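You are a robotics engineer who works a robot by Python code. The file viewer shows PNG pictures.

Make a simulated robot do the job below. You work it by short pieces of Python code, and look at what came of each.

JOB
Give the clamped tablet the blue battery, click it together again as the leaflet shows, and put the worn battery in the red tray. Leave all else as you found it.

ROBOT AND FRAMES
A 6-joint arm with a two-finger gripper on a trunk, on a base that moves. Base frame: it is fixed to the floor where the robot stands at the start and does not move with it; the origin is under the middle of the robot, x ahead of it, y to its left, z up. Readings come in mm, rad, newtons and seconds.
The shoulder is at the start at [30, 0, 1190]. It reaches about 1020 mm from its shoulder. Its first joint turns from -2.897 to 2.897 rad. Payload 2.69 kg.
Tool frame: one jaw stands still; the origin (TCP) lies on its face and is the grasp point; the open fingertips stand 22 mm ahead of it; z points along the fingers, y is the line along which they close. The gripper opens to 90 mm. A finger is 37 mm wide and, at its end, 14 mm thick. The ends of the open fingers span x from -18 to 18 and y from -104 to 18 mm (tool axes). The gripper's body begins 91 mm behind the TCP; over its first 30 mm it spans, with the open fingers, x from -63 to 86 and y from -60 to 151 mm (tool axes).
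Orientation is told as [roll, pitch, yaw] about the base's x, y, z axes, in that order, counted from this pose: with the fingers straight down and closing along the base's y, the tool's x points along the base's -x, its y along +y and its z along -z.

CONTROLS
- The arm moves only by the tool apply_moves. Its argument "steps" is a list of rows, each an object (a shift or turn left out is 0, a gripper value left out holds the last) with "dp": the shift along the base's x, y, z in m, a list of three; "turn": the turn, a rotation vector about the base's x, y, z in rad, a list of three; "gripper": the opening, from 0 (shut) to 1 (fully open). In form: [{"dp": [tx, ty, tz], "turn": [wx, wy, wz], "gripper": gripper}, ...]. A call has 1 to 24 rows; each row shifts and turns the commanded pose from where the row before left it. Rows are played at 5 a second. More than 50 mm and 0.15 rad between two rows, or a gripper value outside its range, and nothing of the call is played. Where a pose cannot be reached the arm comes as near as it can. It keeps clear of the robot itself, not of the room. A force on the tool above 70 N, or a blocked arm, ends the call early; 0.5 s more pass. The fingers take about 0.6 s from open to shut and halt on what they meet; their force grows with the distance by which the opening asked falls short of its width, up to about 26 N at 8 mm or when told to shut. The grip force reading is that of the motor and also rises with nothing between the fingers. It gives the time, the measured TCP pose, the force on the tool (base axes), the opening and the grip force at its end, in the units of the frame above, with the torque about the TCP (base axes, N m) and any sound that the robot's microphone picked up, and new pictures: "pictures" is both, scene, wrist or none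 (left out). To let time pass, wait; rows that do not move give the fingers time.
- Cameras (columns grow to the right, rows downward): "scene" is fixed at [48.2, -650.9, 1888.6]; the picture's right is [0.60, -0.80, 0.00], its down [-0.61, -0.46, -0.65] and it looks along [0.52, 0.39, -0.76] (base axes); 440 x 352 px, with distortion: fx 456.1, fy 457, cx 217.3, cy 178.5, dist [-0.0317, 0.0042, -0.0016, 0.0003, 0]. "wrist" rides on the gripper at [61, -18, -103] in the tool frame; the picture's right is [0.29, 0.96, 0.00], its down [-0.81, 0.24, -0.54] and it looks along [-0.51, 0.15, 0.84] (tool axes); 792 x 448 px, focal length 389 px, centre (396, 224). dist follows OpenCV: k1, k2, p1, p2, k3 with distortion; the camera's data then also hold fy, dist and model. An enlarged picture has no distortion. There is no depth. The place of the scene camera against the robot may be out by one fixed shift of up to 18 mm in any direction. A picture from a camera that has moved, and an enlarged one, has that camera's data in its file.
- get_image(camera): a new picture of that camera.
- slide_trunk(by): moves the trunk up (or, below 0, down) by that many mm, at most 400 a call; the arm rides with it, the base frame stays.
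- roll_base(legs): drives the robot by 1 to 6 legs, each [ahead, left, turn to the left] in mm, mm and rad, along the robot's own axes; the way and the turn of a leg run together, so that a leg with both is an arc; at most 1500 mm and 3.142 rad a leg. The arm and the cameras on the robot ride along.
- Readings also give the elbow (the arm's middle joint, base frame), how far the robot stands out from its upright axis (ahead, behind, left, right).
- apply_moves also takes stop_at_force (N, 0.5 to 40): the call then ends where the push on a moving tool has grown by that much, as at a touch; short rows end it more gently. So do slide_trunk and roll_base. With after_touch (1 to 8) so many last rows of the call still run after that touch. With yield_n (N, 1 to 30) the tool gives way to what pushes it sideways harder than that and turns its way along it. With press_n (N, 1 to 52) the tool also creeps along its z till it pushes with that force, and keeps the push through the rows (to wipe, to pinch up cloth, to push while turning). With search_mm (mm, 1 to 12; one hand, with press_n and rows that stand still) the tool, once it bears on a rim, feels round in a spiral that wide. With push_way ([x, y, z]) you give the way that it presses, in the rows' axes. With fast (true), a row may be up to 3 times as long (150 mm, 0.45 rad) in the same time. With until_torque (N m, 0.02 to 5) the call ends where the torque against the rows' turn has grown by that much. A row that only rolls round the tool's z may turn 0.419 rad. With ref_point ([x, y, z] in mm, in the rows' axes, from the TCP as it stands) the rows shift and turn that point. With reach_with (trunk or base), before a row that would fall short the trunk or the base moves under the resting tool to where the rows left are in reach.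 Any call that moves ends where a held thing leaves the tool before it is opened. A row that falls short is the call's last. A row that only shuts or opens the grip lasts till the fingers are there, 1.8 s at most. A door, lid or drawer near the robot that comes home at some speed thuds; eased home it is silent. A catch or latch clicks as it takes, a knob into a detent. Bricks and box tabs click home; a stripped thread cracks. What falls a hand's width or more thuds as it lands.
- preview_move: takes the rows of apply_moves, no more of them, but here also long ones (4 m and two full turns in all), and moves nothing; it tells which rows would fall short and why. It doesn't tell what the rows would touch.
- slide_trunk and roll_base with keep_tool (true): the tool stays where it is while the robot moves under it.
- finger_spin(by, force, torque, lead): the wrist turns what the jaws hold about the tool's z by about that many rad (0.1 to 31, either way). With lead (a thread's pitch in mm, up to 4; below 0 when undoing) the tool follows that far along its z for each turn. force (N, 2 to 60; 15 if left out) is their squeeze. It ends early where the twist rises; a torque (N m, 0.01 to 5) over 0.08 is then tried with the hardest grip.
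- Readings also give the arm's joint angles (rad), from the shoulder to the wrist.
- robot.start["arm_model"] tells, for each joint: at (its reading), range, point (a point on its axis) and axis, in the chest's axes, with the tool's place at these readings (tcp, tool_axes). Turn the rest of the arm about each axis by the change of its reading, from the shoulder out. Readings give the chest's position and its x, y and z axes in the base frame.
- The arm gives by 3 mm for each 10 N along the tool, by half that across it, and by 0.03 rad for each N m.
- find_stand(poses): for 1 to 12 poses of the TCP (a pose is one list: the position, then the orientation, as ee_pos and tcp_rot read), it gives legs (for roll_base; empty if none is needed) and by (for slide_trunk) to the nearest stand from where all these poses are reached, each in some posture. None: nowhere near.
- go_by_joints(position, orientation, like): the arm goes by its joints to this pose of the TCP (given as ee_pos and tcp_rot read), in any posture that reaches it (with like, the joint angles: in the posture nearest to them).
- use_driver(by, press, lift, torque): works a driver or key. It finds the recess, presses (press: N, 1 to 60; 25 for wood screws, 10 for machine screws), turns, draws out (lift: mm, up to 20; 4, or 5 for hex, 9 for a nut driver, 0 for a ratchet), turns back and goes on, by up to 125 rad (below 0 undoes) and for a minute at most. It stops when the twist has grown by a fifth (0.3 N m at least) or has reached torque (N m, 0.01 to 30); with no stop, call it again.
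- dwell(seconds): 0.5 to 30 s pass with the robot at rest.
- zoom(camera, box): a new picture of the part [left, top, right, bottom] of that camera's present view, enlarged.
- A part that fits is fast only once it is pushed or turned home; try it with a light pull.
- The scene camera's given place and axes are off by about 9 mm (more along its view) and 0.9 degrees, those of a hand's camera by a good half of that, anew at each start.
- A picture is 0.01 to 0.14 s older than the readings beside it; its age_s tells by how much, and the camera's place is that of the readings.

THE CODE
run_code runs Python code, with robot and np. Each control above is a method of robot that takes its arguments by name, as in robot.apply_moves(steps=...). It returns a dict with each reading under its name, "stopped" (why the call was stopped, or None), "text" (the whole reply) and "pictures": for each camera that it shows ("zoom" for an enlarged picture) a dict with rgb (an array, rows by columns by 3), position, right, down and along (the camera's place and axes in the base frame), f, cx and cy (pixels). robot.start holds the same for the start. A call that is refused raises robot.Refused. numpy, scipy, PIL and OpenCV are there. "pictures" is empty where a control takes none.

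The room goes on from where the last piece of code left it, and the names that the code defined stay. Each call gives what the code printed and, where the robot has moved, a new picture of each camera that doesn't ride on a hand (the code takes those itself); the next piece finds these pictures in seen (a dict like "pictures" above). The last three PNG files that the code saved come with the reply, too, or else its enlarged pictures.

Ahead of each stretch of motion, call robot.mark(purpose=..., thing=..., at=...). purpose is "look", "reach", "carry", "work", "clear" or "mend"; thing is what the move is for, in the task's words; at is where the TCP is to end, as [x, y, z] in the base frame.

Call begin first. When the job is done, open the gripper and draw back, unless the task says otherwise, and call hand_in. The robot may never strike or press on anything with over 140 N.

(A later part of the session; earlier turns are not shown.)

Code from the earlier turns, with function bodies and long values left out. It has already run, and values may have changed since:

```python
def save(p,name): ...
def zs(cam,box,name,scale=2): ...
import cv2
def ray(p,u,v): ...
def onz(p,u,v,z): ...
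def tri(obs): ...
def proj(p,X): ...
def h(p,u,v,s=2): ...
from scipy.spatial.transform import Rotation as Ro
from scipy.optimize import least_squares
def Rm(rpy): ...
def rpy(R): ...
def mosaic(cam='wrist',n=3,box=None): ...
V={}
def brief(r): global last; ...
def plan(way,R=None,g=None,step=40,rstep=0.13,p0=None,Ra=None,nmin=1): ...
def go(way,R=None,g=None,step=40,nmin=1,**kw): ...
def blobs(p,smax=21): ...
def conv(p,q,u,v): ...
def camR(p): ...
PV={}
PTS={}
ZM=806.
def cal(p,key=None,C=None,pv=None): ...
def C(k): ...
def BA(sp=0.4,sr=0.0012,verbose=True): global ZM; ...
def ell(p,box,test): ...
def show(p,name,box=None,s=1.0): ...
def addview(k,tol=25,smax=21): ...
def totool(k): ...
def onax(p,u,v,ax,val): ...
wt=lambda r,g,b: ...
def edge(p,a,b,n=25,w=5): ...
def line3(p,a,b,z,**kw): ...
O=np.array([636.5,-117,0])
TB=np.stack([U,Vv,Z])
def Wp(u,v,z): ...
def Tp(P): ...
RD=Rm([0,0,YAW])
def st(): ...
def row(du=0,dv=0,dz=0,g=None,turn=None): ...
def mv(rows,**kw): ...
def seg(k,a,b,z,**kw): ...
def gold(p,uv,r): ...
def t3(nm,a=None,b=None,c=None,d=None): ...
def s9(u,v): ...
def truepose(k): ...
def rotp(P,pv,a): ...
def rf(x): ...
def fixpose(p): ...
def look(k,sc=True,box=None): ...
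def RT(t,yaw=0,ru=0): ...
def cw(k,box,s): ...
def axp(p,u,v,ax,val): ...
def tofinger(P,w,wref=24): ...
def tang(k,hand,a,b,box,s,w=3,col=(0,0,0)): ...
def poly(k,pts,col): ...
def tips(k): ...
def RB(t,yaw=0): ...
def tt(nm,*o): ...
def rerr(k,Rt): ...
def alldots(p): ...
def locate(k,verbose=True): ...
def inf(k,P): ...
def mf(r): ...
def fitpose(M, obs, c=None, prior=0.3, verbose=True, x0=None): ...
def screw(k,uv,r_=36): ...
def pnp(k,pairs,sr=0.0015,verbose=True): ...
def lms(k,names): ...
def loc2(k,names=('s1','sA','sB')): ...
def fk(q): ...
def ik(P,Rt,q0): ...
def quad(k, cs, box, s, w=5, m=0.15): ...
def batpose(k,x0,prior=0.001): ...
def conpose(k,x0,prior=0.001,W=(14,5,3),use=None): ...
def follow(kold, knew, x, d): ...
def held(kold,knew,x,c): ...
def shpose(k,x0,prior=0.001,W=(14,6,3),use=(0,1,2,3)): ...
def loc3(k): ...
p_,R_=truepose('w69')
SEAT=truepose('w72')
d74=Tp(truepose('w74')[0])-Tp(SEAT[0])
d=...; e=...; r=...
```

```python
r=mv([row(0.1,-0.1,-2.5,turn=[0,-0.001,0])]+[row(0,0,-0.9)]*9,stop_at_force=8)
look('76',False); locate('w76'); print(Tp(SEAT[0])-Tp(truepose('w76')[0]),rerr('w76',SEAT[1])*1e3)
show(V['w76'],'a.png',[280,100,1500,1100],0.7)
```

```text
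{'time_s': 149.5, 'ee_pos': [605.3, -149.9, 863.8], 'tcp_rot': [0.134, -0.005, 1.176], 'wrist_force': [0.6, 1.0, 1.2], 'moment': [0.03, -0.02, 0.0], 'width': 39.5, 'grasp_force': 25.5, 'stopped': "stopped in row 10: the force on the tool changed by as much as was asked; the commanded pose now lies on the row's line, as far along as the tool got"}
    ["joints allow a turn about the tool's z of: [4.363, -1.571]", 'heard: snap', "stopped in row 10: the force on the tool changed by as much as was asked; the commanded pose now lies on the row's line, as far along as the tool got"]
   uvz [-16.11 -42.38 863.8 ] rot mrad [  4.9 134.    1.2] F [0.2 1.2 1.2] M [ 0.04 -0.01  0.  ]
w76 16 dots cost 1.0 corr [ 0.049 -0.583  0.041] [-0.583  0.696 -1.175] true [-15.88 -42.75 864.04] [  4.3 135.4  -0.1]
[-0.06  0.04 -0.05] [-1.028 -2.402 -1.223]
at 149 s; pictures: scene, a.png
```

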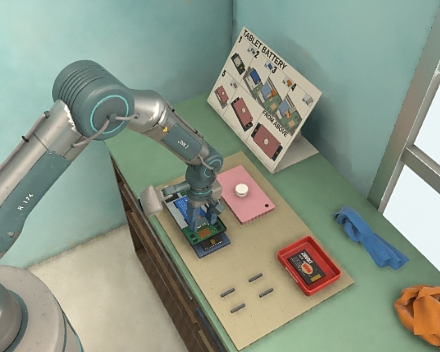

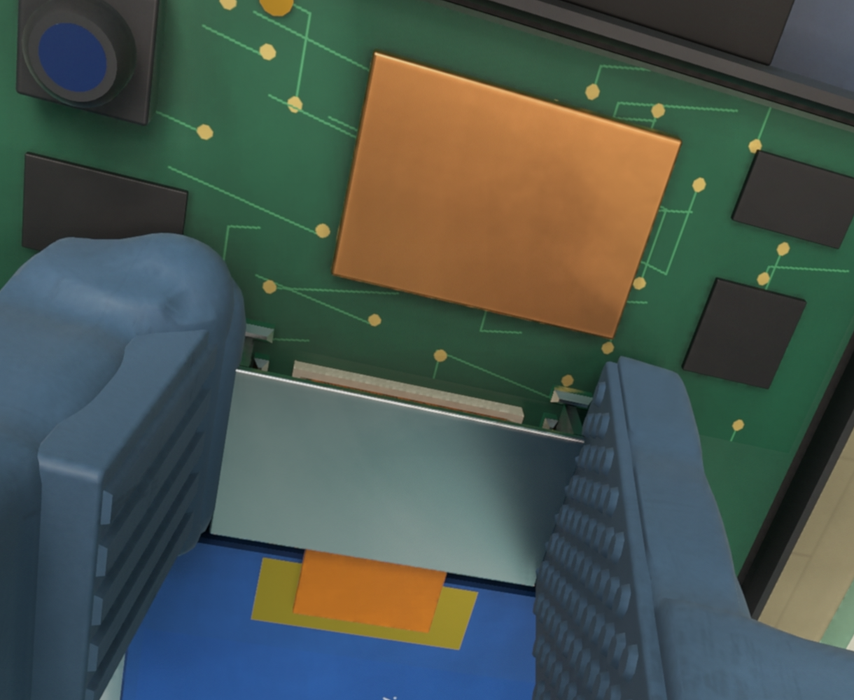

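```python
robot.mark(purpose='work',thing="grey shield (light pull to check the click)",at=SEAT[0].tolist())
r=mv([row(0,0.1,1.1),row(),row(),row()]); mf(r)
if 'pop' not in r['text'] and r['mean force'][2]<-1:
    robot.mark(purpose='clear',thing="grey shield",at=Wp(-18,-43,880).tolist())
    r=mv([row(0,0,-0.8),row(),row(g=0.495),row(-1.2,0,0.6),row(-0.5,0,4),row(0,0,11)])
look('77'); locate('w77'); xs5=shpose('w77',np.zeros(6),W=(6,3)); print(seg('w77',(-7,-17.3),(7,-17.3),848.7,w=9))
k='s2'; ZC=853.3
print('seated',seg(k,(58,-90),(58,-20),ZC),seg(k,(-52,98),(-15,98),ZC),Tp(onz(C(k),*ell(V[k],[450,555,500,597],lambda r,g,b:r<130)[0],ZC)),Tp(PTS['flens']))
k='s48'; print('mat',seg(k,(225,-80),(225,95),826.5,w=8),seg(k,(118,106),(215,106),826.5,w=8))
show(V['w77'],'a.png',[280,100,1500,1100],0.7); save(V['s77'],'b.png')
```

```text
{'time_s': 150.3, 'ee_pos': [605.3, -149.9, 863.9], 'tcp_rot': [0.136, -0.005, 1.176], 'wrist_force': [1.7, 1.6, -2.4], 'moment': [0.02, -0.03, 0.03], 'width': 39.8, 'grasp_force': 24.8, 'stopped': None}
    ['mean force: [2.16, 1.34, -2.23]', "joints allow a turn about the tool's z of: [4.363, -1.571]"]
   uvz [-16.11 -42.38 863.9 ] rot mrad [  4.9 136.    1.2] F [ 1.   2.1 -2.4] M [ 0.03 -0.02  0.03]
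   mean uvz [ 1.477  2.069 -2.23 ]
{'time_s': 152.3, 'ee_pos': [601.8, -150.5, 880.1], 'tcp_rot': [0.132, 0.001, 1.175], 'wrist_force': [-0.8, -0.1, 0.3], 'moment': [-0.02, -0.03, 0.01], 'width': 44.2, 'grasp_force': 0.0, 'stopped': None}
    ["joints allow a turn about the tool's z of: [4.363, -1.571]"]
   uvz [-19.11 -44.29 880.1 ] rot mrad [ -1.  132.   -0.2] F [-0.7 -0.4  0.3] M [-0.01 -0.04  0.01]
w77 19 dots cost 1.9 corr [ 1.947 -0.698 -0.741] [-0.512 -0.425 -1.23 ] true [-18.19 -43.09 879.89] [  0.9 132.4  -0.1]
shield shift [ 0.148 -0.308  0.566] turn [-0.591  0.264 -1.174] rms 0.45
('v', -17.39, 'at', 0.0, 'yaw mrad', 0.0, 'mad', 0.0)
seated ('u', 57.63, 'at', -55.0, 'yaw mrad', 0.2, 'mad', 0.0) ('v', 97.69, 'at', -33.5, 'yaw mrad', 0.0, 'mad', 0.0) [ 37.61 -79.06 853.3 ] [ 37.55 -79.08 853.3 ]
mat ('u', 225.87, 'at', 7.5, 'yaw mrad', -6.1, 'mad', 0.04) ('v', 106.36, 'at', 166.5, 'yaw mrad', -8.1, 'mad', 0.04)
at 152 s; pictures: scene, a.png, b.png
```

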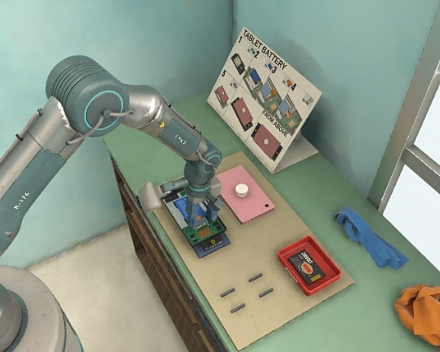

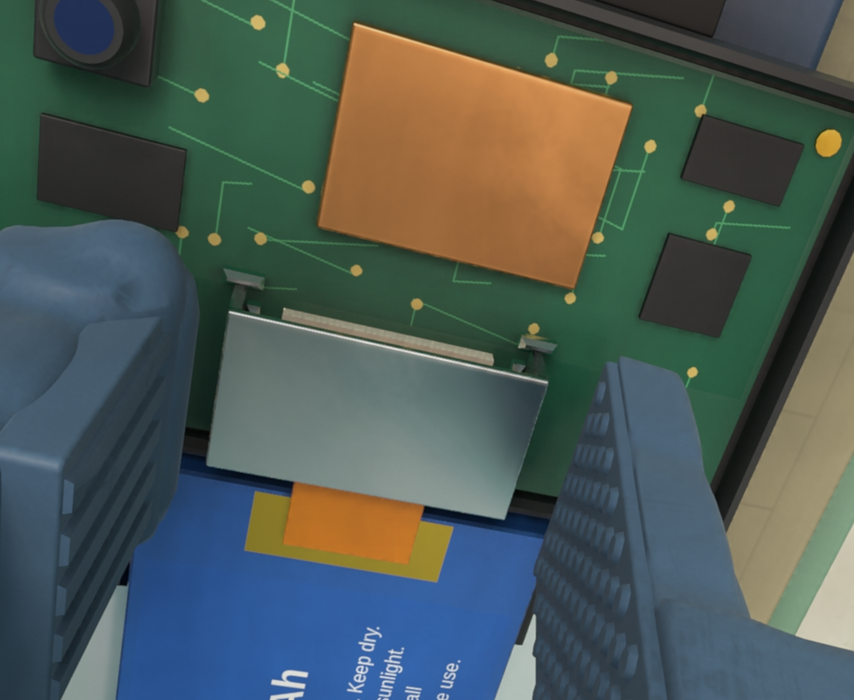

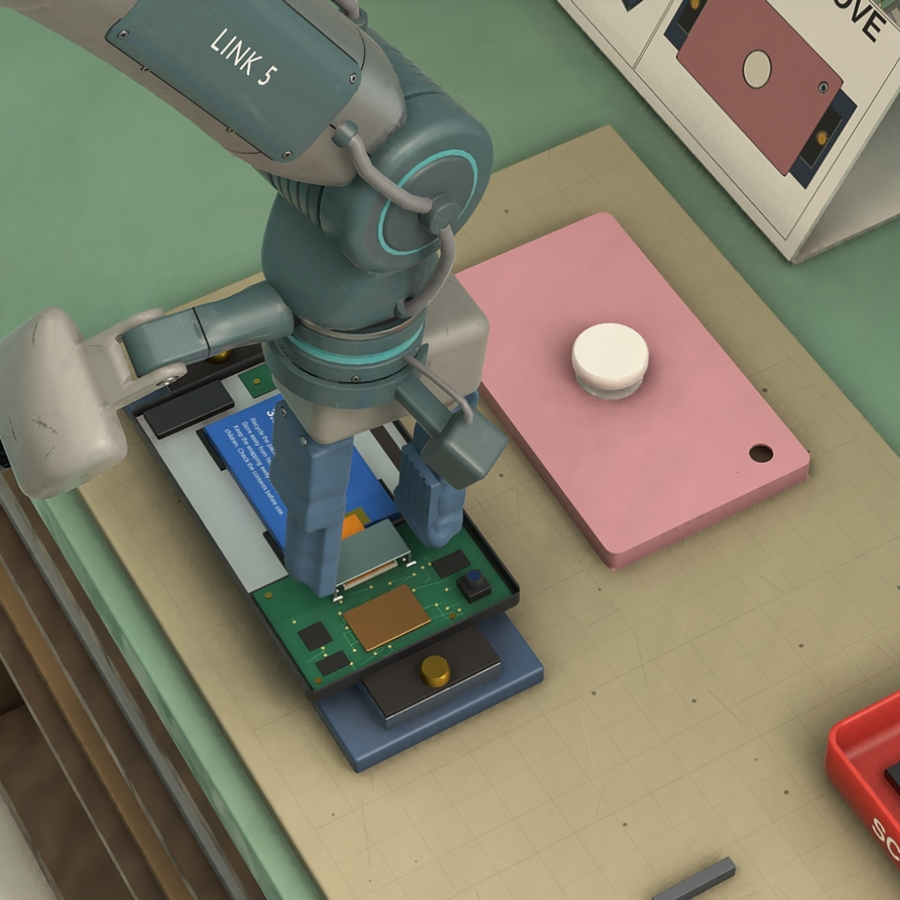

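```python
robot.mark(purpose='reach',thing="knob of the tablet's back cover",at=Wp(150.5,9,851).tolist())
rows=plan([Wp(5,-36,887),Wp(130,4,884),Wp(147.5,9,872)],RT(0,-0.007),g=0.51,step=30); pv_=robot.preview_move(steps=rows+[row(3,0,-22)])['text']; print(pv_)
r=mv(rows)
look('78',False,[40,0,720,400]); tips('w78')
def covedges(k,u0,v0,z,w=22):
    return seg(k,(u0+57.7,v0-45),(u0+57.7,v0-12),z,w=w),seg(k,(u0-57.7,v0-35),(u0-57.7,v0+2),z,w=w),seg(k,(u0-15,v0+97.7),(u0+50,v0+97.7),z,w=w)
print(Tp(truepose('w78')[0]),covedges('w78',168.2,8.6,826.5)); print(Tp(truepose('w3')[0]),covedges('w3',0,0,853.3,12)); print(Tp(truepose('w7')[0]),covedges('w7',168.2,8.6,826.5,18))
show(V['w78'],'a.png',None,0.45)
```

```text
every row is in reach
{'time_s': 154.0, 'ee_pos': [776.4, -164.9, 871.0], 'tcp_rot': [0.001, 0.002, 1.167], 'wrist_force': [-0.6, -0.8, -0.4], 'moment': [0.03, 0.02, -0.02], 'width': 44.2, 'grasp_force': 0.1, 'stopped': None}
    ["joints allow a turn about the tool's z of: [4.189, -1.571]"]
   uvz [147.55   9.72 871.  ] rot mrad [-2.   1.  -8.1] F [-0.2 -1.  -0.4] M [ 0.02  0.03 -0.02]
   bulb centre [198.42   9.62 863.16] fixed tip [146.7   10.12 850.97]
[149.14  10.13 871.27] (('u', 225.91, 'at', -19.9, 'yaw mrad', -13.1, 'mad', 0.02), ('u', 110.35, 'at', -7.8999999999999995, 'yaw mrad', -12.5, 'mad', 0.01), ('v', 106.07, 'at', 185.7, 'yaw mrad', -9.5, 'mad', 0.01))
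[-22.44   1.38 897.76] (('u', 57.15, 'at', -28.5, 'yaw mrad', -29.4, 'mad', 0.24), ('u', -58.53, 'at', -16.5, 'yaw mrad', -0.0, 'mad', 0.01), ('v', 97.95, 'at', 17.5, 'yaw mrad', -0.2, 'mad', 0.0))
[150.59   9.2  851.02] (('u', 225.14, 'at', -19.9, 'yaw mrad', -9.1, 'mad', 0.02), ('u', 108.71, 'at', -7.8999999999999995, 'yaw mrad', -9.4, 'mad', 0.01), ('v', 107.06, 'at', 185.7, 'yaw mrad', 1.3, 'mad', 0.02))
at 154 s; pictures: scene, a.png
```

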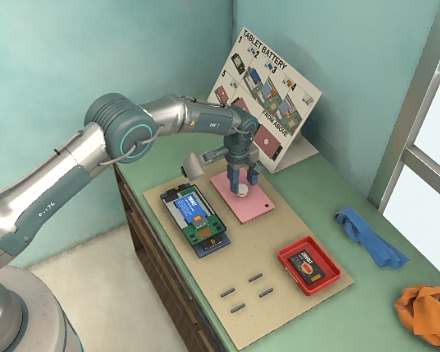

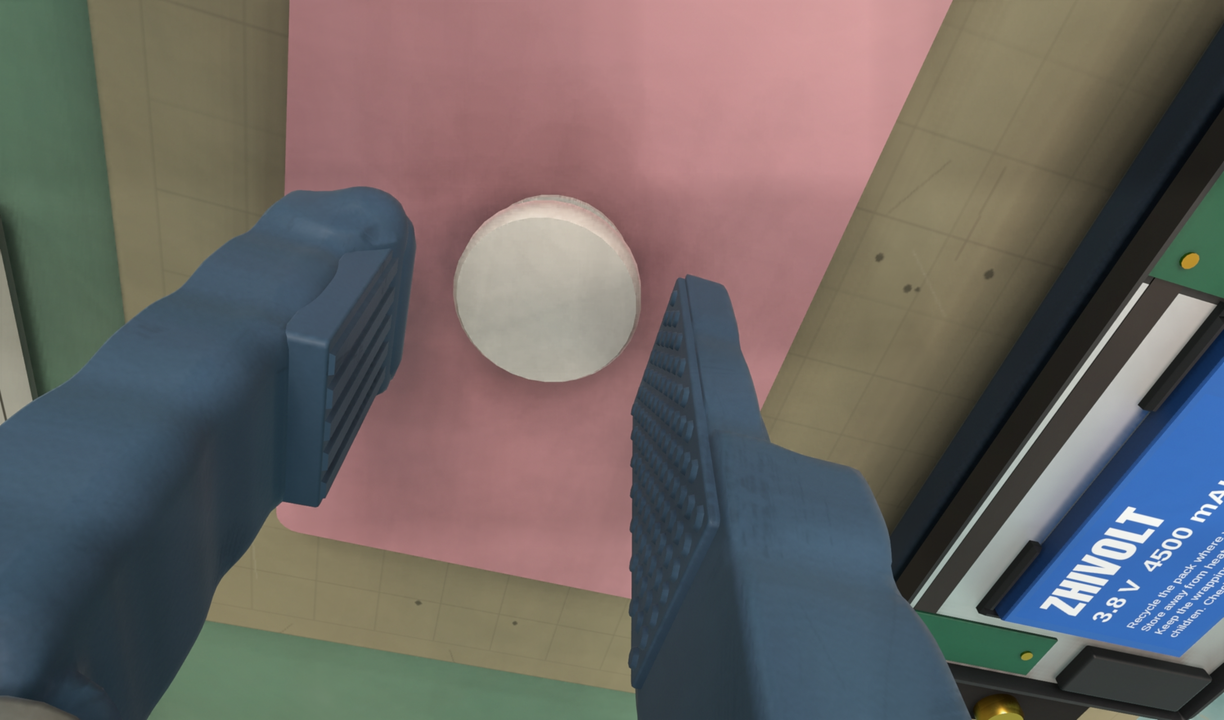

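```python
r=mv([row(0.3,-1.2,-8),row(0.6,-0.2,-8),row(1.7,0,-4.3),row(),row(g=0.38),row(),row(g=0.3),row(),row()])
if 35<r['width']<38.5:
    robot.mark(purpose='carry',thing="tablet's back cover",at=Wp(-16.5,0,877.7).tolist())
    look('79',True,[40,0,720,400]); print(Tp(truepose('w79')[0]),covedges('w79',168.2,8.6,826.5))
    r=go([Wp(152,8.5,880),Wp(135,8,900),Wp(0,1,902),Wp(-16,0,896),Wp(-16.3,0,890)],RT(0,0.002),step=26); st()
    look('80',True,[40,0,720,400]); print(Tp(truepose('w80')[0]),covedges('w80',0,0,865.5,w=30))
    show(V['w80'],'a.png',None,0.45); show(V['s80'],'b.png',[100,280,560,790],2.2)
```

```text
{'time_s': 156.4, 'ee_pos': [780.2, -167.6, 852.3], 'tcp_rot': [0.006, 0.001, 1.167], 'wrist_force': [1.4, -1.2, 1.5], 'moment': [0.05, -0.01, -0.03], 'width': 36.7, 'grasp_force': 24.4, 'stopped': None}
    ['mean force: [0.61, 0.04, 0.88]', "joints allow a turn about the tool's z of: [4.189, -1.571]"]
   uvz [152.1    8.69 852.3 ] rot mrad [-1.   6.  -8.1] F [ 1.8 -0.6  1.5] M [ 0.05  0.01 -0.03]
[151.99   7.82 851.54] (('u', 226.23, 'at', -19.9, 'yaw mrad', -7.6, 'mad', 0.01), ('u', 110.06, 'at', -7.8999999999999995, 'yaw mrad', -9.2, 'mad', 0.0), ('v', 105.34, 'at', 185.7, 'yaw mrad', -5.4, 'mad', 0.01))
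{'time_s': 158.7, 'ee_pos': [620.9, -109.9, 889.1], 'tcp_rot': [-0.005, 0.0, 1.175], 'wrist_force': [0.5, 1.0, -1.8], 'moment': [0.01, 0.01, 0.0], 'width': 36.7, 'grasp_force': 23.9, 'stopped': None}
    ["joints allow a turn about the tool's z of: [4.189, -1.745]"]
   uvz [-17.13   0.54 889.1 ] rot mrad [-0.  -5.  -0.1] F [ 0.1  1.1 -1.8] M [0.01 0.01 0.  ]
[-17.13   0.8  889.72] (('u', 57.47, 'at', -28.5, 'yaw mrad', -1.9, 'mad', 0.01), ('u', -58.08, 'at', -16.5, 'yaw mrad', -0.0, 'mad', 0.01), ('v', 98.37, 'at', 17.5, 'yaw mrad', 16.1, 'mad', 0.0))
at 159 s; pictures: scene, a.png, b.png
```

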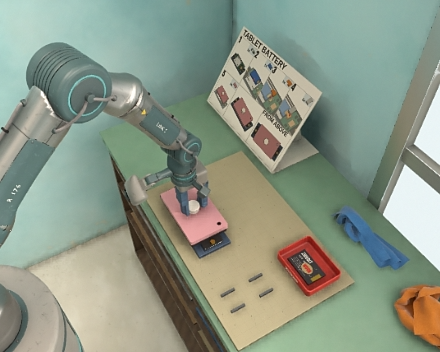

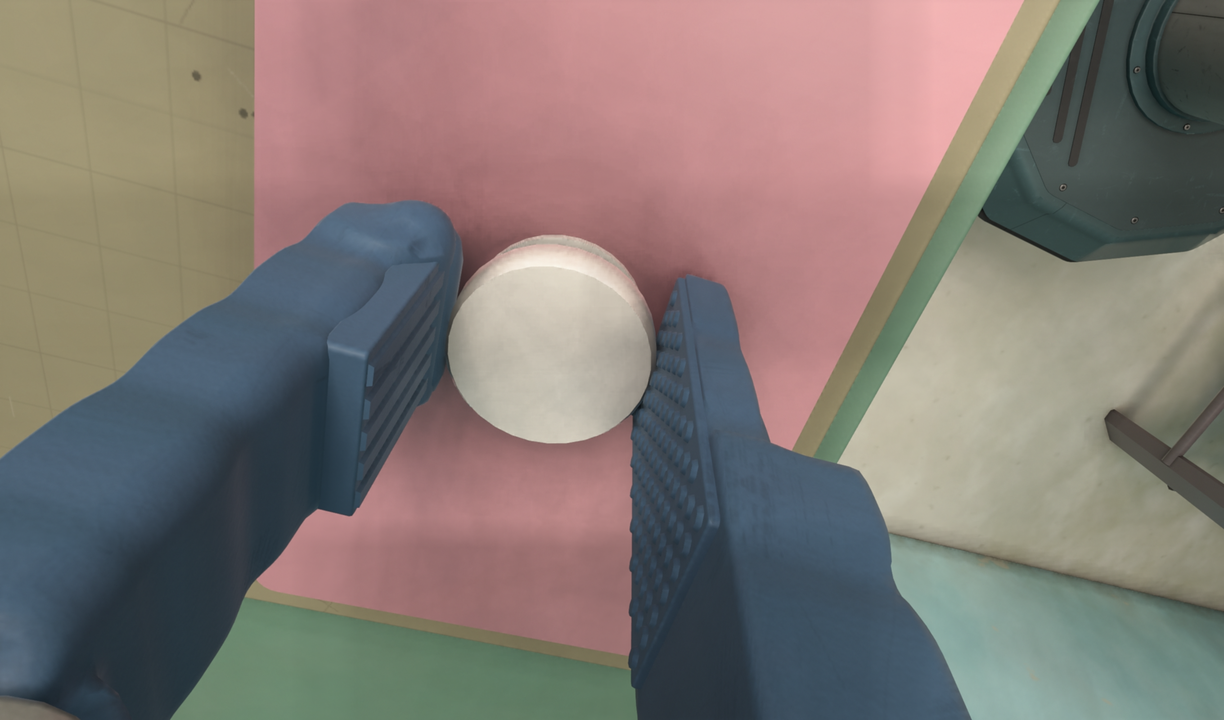

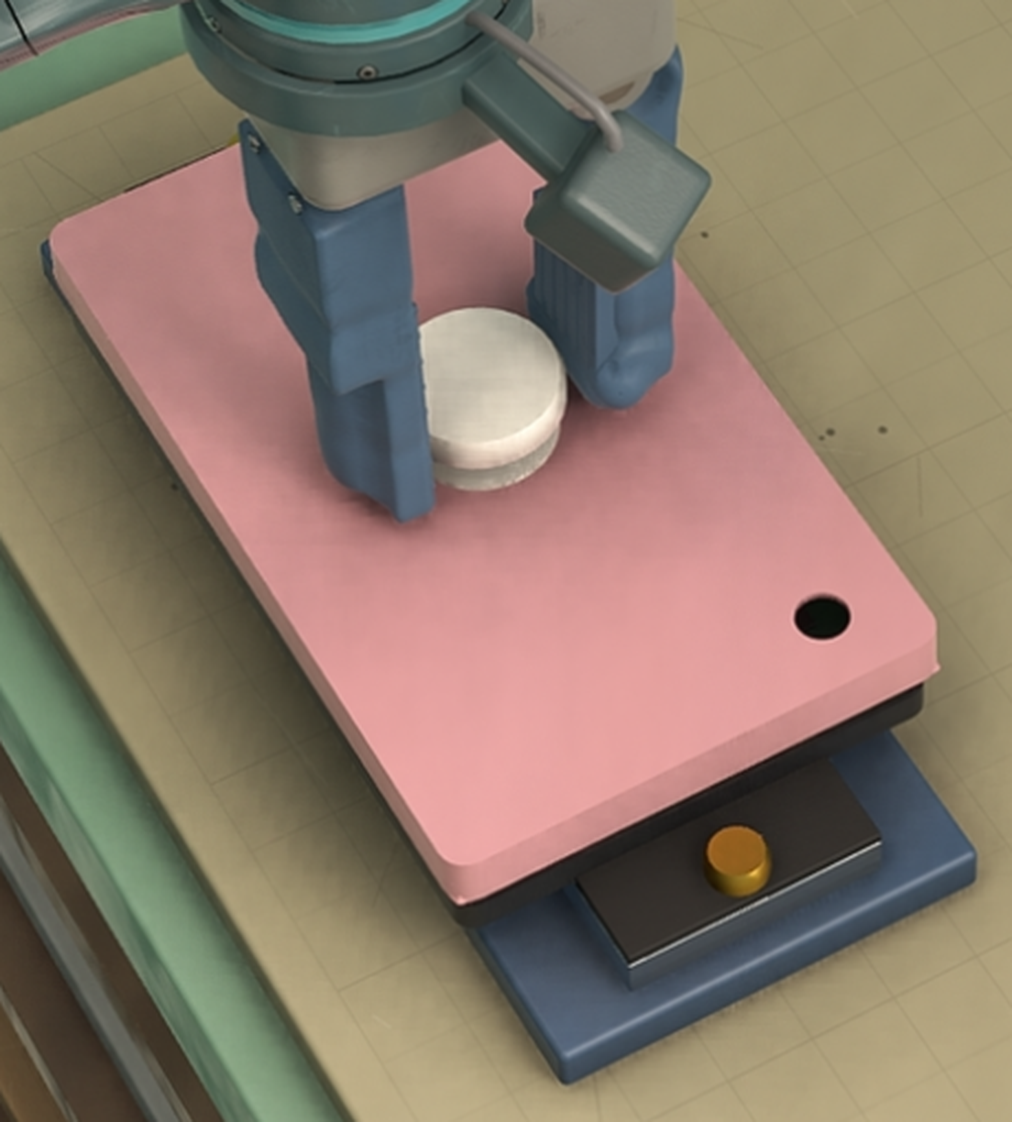

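```python
ZC=853.3; CV=np.array([0,0,ZC])
def fitline(k,A,B_,w):
    p=C(k); e=edge(p,proj(p,Wp(*A)),proj(p,Wp(*B_)),n=31,w=w); P=np.array([(onz(p,*x,A[2])-O)@TB.T for x in e])
    vx,vy,x,y=cv2.fitLine(P[:,:2].astype(np.float32),cv2.DIST_HUBER,0.1,.001,.0001).ravel(); t=np.array([vx,vy,0.]); c=np.array([x,y,A[2]],float)
    return [c+t*((np.array(Q)-c)@t) for Q in(A,B_)]
SE=[fitline('s2',A+(ZC,),B_+(ZC,),3) for A,B_ in[((57.6,-90),(57.6,-5)),((-52,97.7),(-22,97.7)),((-58.2,-90),(-58.2,90)),((-50,-98.6),(50,-98.6))]]; print(np.array(SE)[:,:,:2].reshape(4,4))
WE=[[np.array([57.63,-45,ZC]),np.array([57.63,-12,ZC])],[np.array([-58.0,-35,ZC]),np.array([-58.0,2,ZC])],[np.array([-15,97.69,ZC]),np.array([50,97.69,ZC])]]
ME=[fitline('s0',(-60,169.5,ZM),(80,169.5,ZM),5)]; print(ME)
HOLE=Tp(onz(C('s2'),*ell(V['s2'],[450,555,500,597],lambda r,g,b:r<130)[0],ZC))
def dline(q_,a_,b_): t=(b_-a_)/np.linalg.norm(b_-a_); return (q_-a_)@np.array([-t[1],t[0]])
def covpose(k,x0,wrist=True):
    ks,kw='s'+k,'w'+k; ps=C(ks); x=np.r_[x0,np.zeros(6)]
    X_=lambda P,x:((np.array(P)-CV)@Ro.from_rotvec(x[3:6]).as_matrix().T+CV+x[:3])@TB+O
    sp=[]
    if wrist:
        b=blobs(V[kw],29); PV.pop(kw,None)
        for n in PTS:
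            if n[0]=='m' and len(b):
                d=np.linalg.norm(b-proj(C(kw),PTS[n]),axis=1)
                if d.min()<18: sp.append((PTS[n],b[d.argmin()]))
    for ws,ww in((4,22),(2.5,8),(2,5)):
        es=[edge(ps,proj(ps,X_(A,x)),proj(ps,X_(B_,x)),n=15,w=ws) for A,B_ in SE]
        hx,hy=proj(ps,X_(HOLE,x)).astype(int); ho=ell(V[ks],[hx-22,hy-20,hx+22,hy+20],lambda r,g,b:r<130)[0]
        if wrist:
            pw=cal(V[kw],None,None,x[6:]); ew=[edge(pw,proj(pw,X_(A,x)),proj(pw,X_(B_,x)),n=9,w=ww) for A,B_ in WE]
        def f(x):
            r=[dline(e_,proj(ps,X_(A,x)),proj(ps,X_(B_,x)))/0.3 for e_,(A,B_) in zip(es,SE)]+[(proj(ps,X_(HOLE,x))-ho)/0.15,x[3:5]/0.01,x[6:9]/0.8,x[9:]/0.001]
            if wrist:
                pw=cal(V[kw],None,None,x[6:]); r+=[dline(e_,proj(pw,X_(A,x)),proj(pw,X_(B_,x)))/2.0 for e_,(A,B_) in zip(ew,WE)]+[(proj(pw,P)-uv)/1.0 for P,uv in sp]
            else: r.append([(x[2]-x0[2])/0.5])
            return np.concatenate(r)
        s=least_squares(f,x,x_scale=[1,1,1,.01,.01,.01]*2,loss='soft_l1'); x=s.x
    sd=np.sqrt(np.diag(np.linalg.inv(s.jac.T@s.jac)))
    print(k,'cover shift',x[:3],'turn',x[3:6]*1e3,'sd',sd[:3].round(2),(sd[3:6]*1e3).round(1),'hand corr',TB@x[6:9],'specks',len(sp),'cost',round(s.cost,1)); return x[:6]
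covpose('2',np.zeros(6)); xv=covpose('80',np.array([0,0,12,0,0,0.]))
for k in('w79','w80'): print(k,[edge(V[k],a_,b_,n=5,w=20).mean(0).round(1) for a_,b_ in[((566,50),(566,120)),((564,450),(564,520)),((2240,60),(2210,120)),((1830,870),(1800,930)),((680,1325),(760,1340)),((1280,1433),(1360,1448))]],rerr(k,RD)*1e3)
```

```text
[[ 57.646 -90.     57.585  -5.   ]
 [-52.     97.7   -22.     97.7  ]
 [-58.164 -90.    -58.324  90.   ]
 [-49.983 -99.661  49.99  -98.015]]
[[array([-60.   , 168.905, 813.833]), array([ 80.   , 168.885, 813.833])]]
2 cover shift [ 0.095  0.234 -0.292] turn [ 0.029 -0.676  0.029] sd [0.11 0.24 0.34] [1.  1.6 0.7] hand corr [ 0.095 -0.624  0.168] specks 3 cost 24.3
80 cover shift [ 0.142  0.655 11.027] turn [ -4.891 -12.811  -1.891] sd [0.1  0.22 0.3 ] [0.7 1.4 0.7] hand corr [ 0.591 -0.482 -1.027] specks 2 cost 47.2
w79 [array([564.7,  85. ]), array([563.9, 485. ]), array([2228.3,   91.7]), array([1811.7,  898.3]), array([ 719.8, 1333.8]), array([1319.5, 1443.4])] [ 1.769 -4.561  6.664]
w80 [array([565.2,  85. ]), array([564.3, 485. ]), array([2228.4,   91.7]), array([1811.7,  898.3]), array([ 719.7, 1333.9]), array([1319.5, 1443.3])] [-0.842  5.57  -1.532]
at 159 s; pictures: none, as the robot has not moved
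```

```python
SE=SE[:3]
x2=covpose('2',np.zeros(6)); xv=covpose('80',np.array([0,0,11.5,0,-0.01,0.]))
r=mv([row(-xv[0]+x2[0]+0.25,-xv[1]+x2[1],-2.5,turn=[0,0.008,-xv[5]*0.7])])
look('81',True,[40,0,720,400]); xv=covpose('81',np.array([0,0,9,0,0,0.])); print(rerr('w81',RD)*1e3)
show(V['s81'],'b.png',[100,280,560,790],1.6)
```

```text
2 cover shift [ 0.073  0.15  -0.219] turn [ 0.254 -0.076  0.112] sd [0.11 0.24 0.35] [1.3 1.7 0.8] hand corr [ 0.086 -0.645  0.214] specks 3 cost 6.5
80 cover shift [-0.06  -0.338 11.712] turn [  0.967 -10.396  -0.561] sd [0.1  0.21 0.28] [1.  1.4 0.7] hand corr [ 0.348 -0.655 -0.451] specks 2 cost 9.6
{'time_s': 159.8, 'ee_pos': [620.0, -110.0, 886.5], 'tcp_rot': [0.005, -0.005, 1.176], 'wrist_force': [-0.8, -1.0, -0.5], 'moment': [-0.01, 0.0, -0.01], 'width': 36.7, 'grasp_force': 24.1, 'stopped': None}
    ["joints allow a turn about the tool's z of: [4.189, -1.745]"]
   uvz [-17.92   0.1  886.5 ] rot mrad [5.  5.  0.9] F [-0.4 -1.2 -0.5] M [-0.01 -0.   -0.01]
81 cover shift [-0.935 -0.2    9.944] turn [ 4.639 -0.22  -0.71 ] sd [0.09 0.2  0.27] [0.9 1.3 0.7] hand corr [-0.115  0.194  0.14 ] specks 2 cost 6.1
[-3.058 -4.963 -1.95 ]
at 160 s; pictures: scene, b.png
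```

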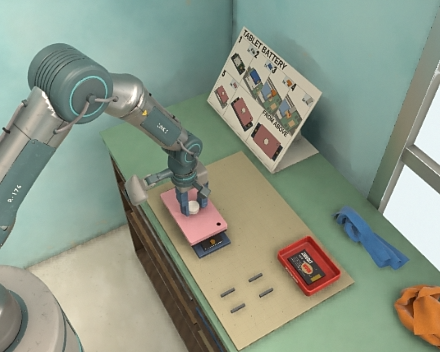

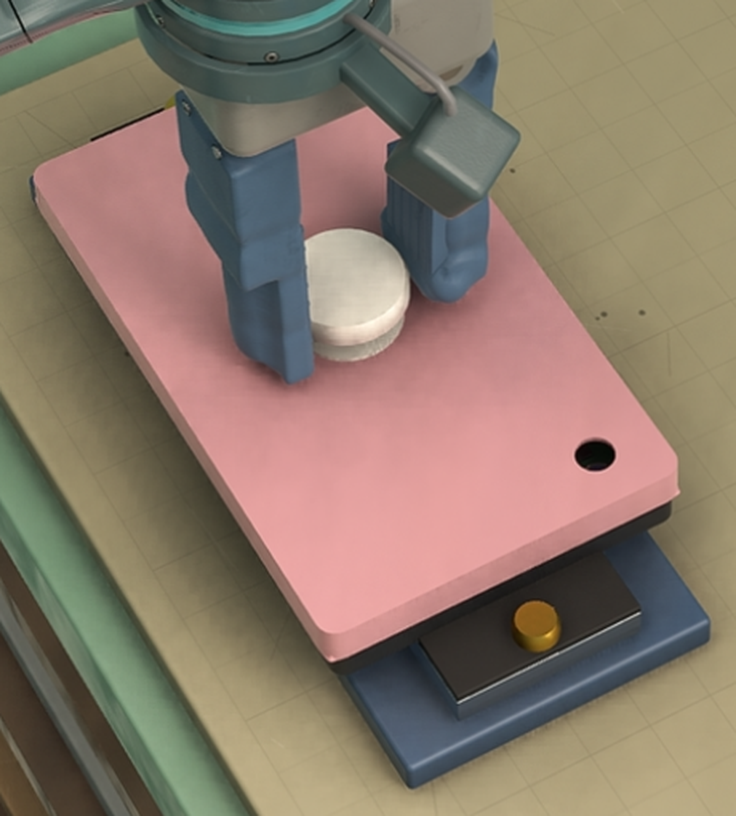

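```python
r=mv([row(0.9,0.25,-0.8)]+[row(0,0,-1.2)]*10,stop_at_force=4)
look('82',True,[40,0,720,400]); z0=Tp(truepose('w82')[0])[2]-878.0; xv=covpose('82',np.array([0,0,z0,0,0,0.])); print(rerr('w82',RD)*1e3)
show(V['s82'],'b.png',[100,280,560,790],1.8)
```

```text
{'time_s': 162.4, 'ee_pos': [620.2, -110.1, 876.8], 'tcp_rot': [0.005, -0.004, 1.176], 'wrist_force': [1.9, 0.0, -1.0], 'moment': [0.01, 0.17, 0.0], 'width': 36.7, 'grasp_force': 24.0, 'stopped': "stopped in row 10: the force on the tool changed by as much as was asked; the commanded pose now lies on the row's line, as far along as the tool got"}
    ["joints allow a turn about the tool's z of: [4.189, -1.745]", 'heard: snap', "stopped in row 10: the force on the tool changed by as much as was asked; the commanded pose now lies on the row's line, as far along as the tool got"]
   uvz [-17.7    0.08 876.8 ] rot mrad [4.  5.  0.9] F [ 1.8  0.7 -1. ] M [-0.06  0.16  0.  ]
82 cover shift [ 0.055 -0.033  0.006] turn [ 0.042  0.846 -0.295] sd [0.1  0.22 0.3 ] [1.  1.4 0.7] hand corr [-0.393  0.608  0.648] specks 2 cost 7.5
[-3.906 -4.432 -1.067]
at 162 s; pictures: scene, b.png
```

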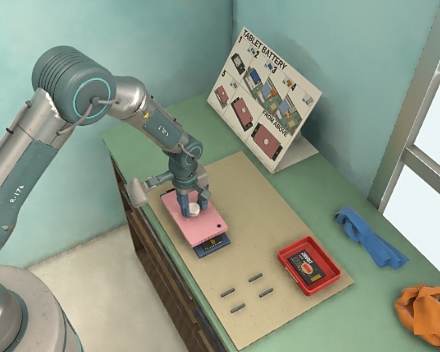

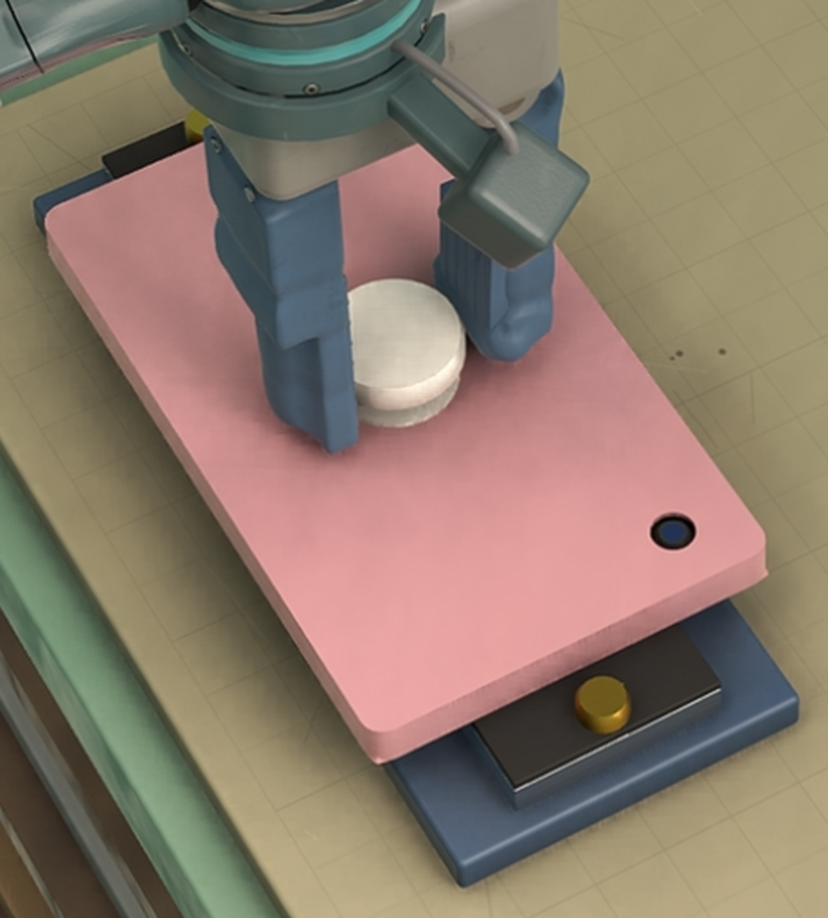

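```python
robot.mark(purpose='work',thing="tablet's back cover (press home, light pull)",at=Wp(-16.5,0,877.7).tolist())
r=mv([row(0.3,0.1,-1.5,turn=[0,0.002,0]),row(0,0,-1.5),row(),row(),row()]); mf(r)
r=mv([row(0,0,2.0),row(0,0,1.5),row(),row(),row()]); mf(r)
look('83',True,[40,0,720,400]); xv=covpose('83',np.zeros(6))
show(V['s83'],'b.png',[100,280,560,790],1.2)
```

```text
{'time_s': 163.4, 'ee_pos': [620.2, -110.2, 876.8], 'tcp_rot': [0.005, -0.004, 1.176], 'wrist_force': [-1.4, -1.4, 5.7], 'moment': [0.04, 0.07, 0.03], 'width': 36.7, 'grasp_force': 24.1, 'stopped': None}
    ['mean force: [-1.07, -1.27, 5.62]', "joints allow a turn about the tool's z of: [4.189, -1.745]"]
   uvz [-17.66  -0.01 876.8 ] rot mrad [4.  5.  0.9] F [-0.8 -1.8  5.7] M [0.01 0.08 0.03]
   mean uvz [-0.498 -1.584  5.62 ]
{'time_s': 164.5, 'ee_pos': [620.2, -110.1, 876.9], 'tcp_rot': [0.005, -0.004, 1.176], 'wrist_force': [-0.4, -2.0, -5.5], 'moment': [0.0, 0.16, 0.04], 'width': 36.7, 'grasp_force': 24.4, 'stopped': None}
    ['mean force: [-1.06, -2.12, -4.22]', "joints allow a turn about the tool's z of: [4.189, -1.745]"]
   uvz [-17.7    0.08 876.9 ] rot mrad [4.  5.  0.9] F [ 0.4 -2.  -5.5] M [-0.06  0.15  0.04]
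   mean uvz [-0.161 -2.365 -4.22 ]
83 cover shift [ 0.098  0.067 -0.125] turn [-0.398  0.812 -0.37 ] sd [0.1  0.21 0.29] [1.  1.4 0.7] hand corr [-0.356  0.668  0.487] specks 2 cost 7.8
at 165 s; pictures: scene, b.png
```

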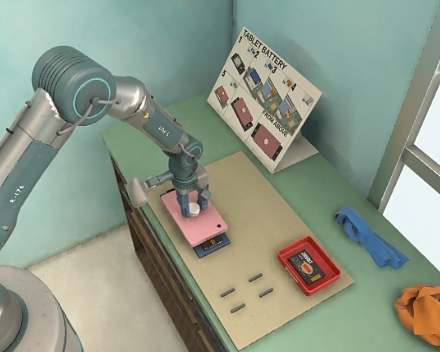

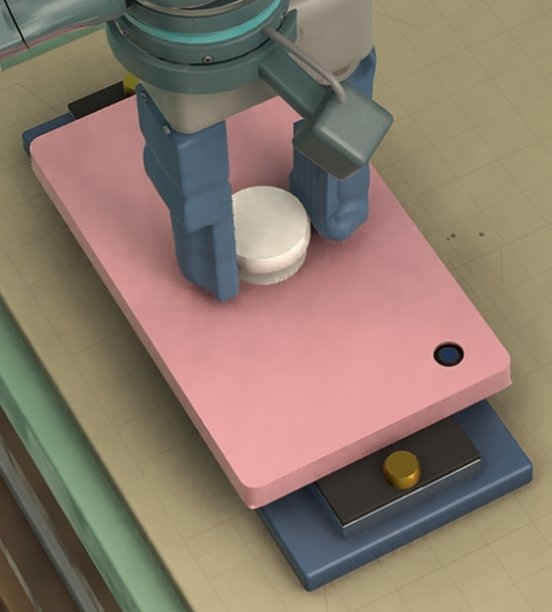

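```python
robot.mark(purpose='clear',thing="tablet's back cover",at=Wp(-110,60,1020).tolist())
r=mv([row(0,-0.5,-1.2),row(),row(g=0.6),row(-3,0,0.3),row(-1,0,10),row(0,0,22),row(-8,5,35,g=1.0),row(-22,15,32),row(-30,20,25),row(-30,20,20)])
V['sE']=mosaic('scene',5,[130,20,380,352]); V['s84']=mosaic('scene',6,[140,130,290,280])
k='s84'; print(seg(k,(58,-90),(58,-20),ZC),seg(k,(-52,98),(-15,98),ZC),Tp(onz(C(k),*ell(V[k],[450,555,500,597],lambda r,g,b:r<130)[0],ZC)),HOLE)
save(V['sE'],'a.png')
```

```text
{'time_s': 167.3, 'ee_pos': [559.3, -20.5, 1022.6], 'tcp_rot': [0.007, -0.003, 1.177], 'wrist_force': [0.0, 0.4, -0.9], 'moment': [0.0, 0.04, 0.0], 'width': 89.5, 'grasp_force': 0.1, 'stopped': None}
    ["joints allow a turn about the tool's z of: [4.014, -1.745]"]
   uvz [-108.43   59.29 1022.6 ] rot mrad [3.  7.  1.9] F [-0.2  0.4 -0.9] M [-0.02  0.04  0.  ]
('u', 57.69, 'at', -55.0, 'yaw mrad', 2.0, 'mad', 0.03) ('v', 97.69, 'at', -33.5, 'yaw mrad', 0.0, 'mad', 0.0) [ 37.67 -79.11 853.3 ] [ 37.61 -79.06 853.3 ]
at 167 s; pictures: scene, a.png
```

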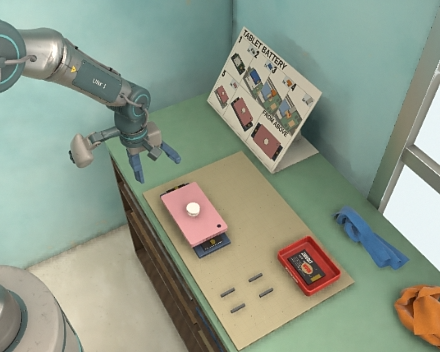

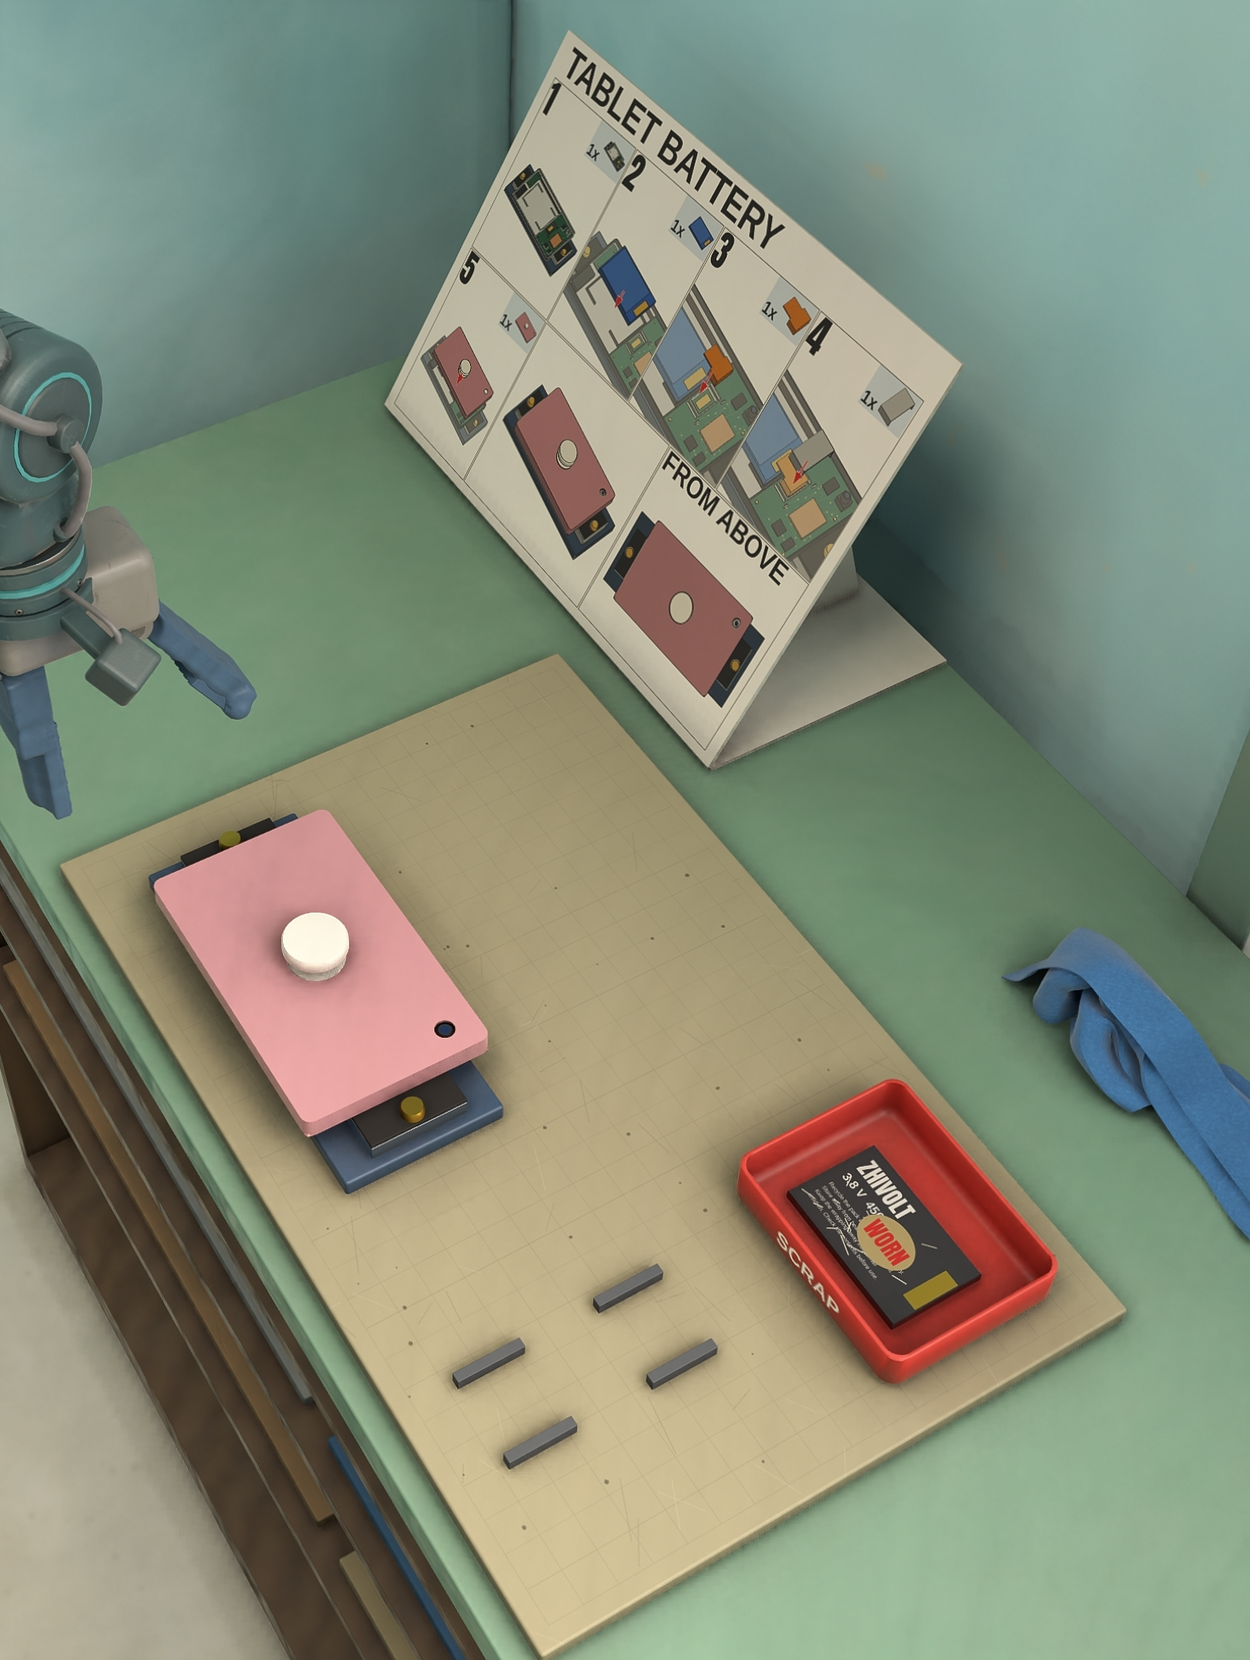

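Request:
hand_in()

```text
Handed in.
```

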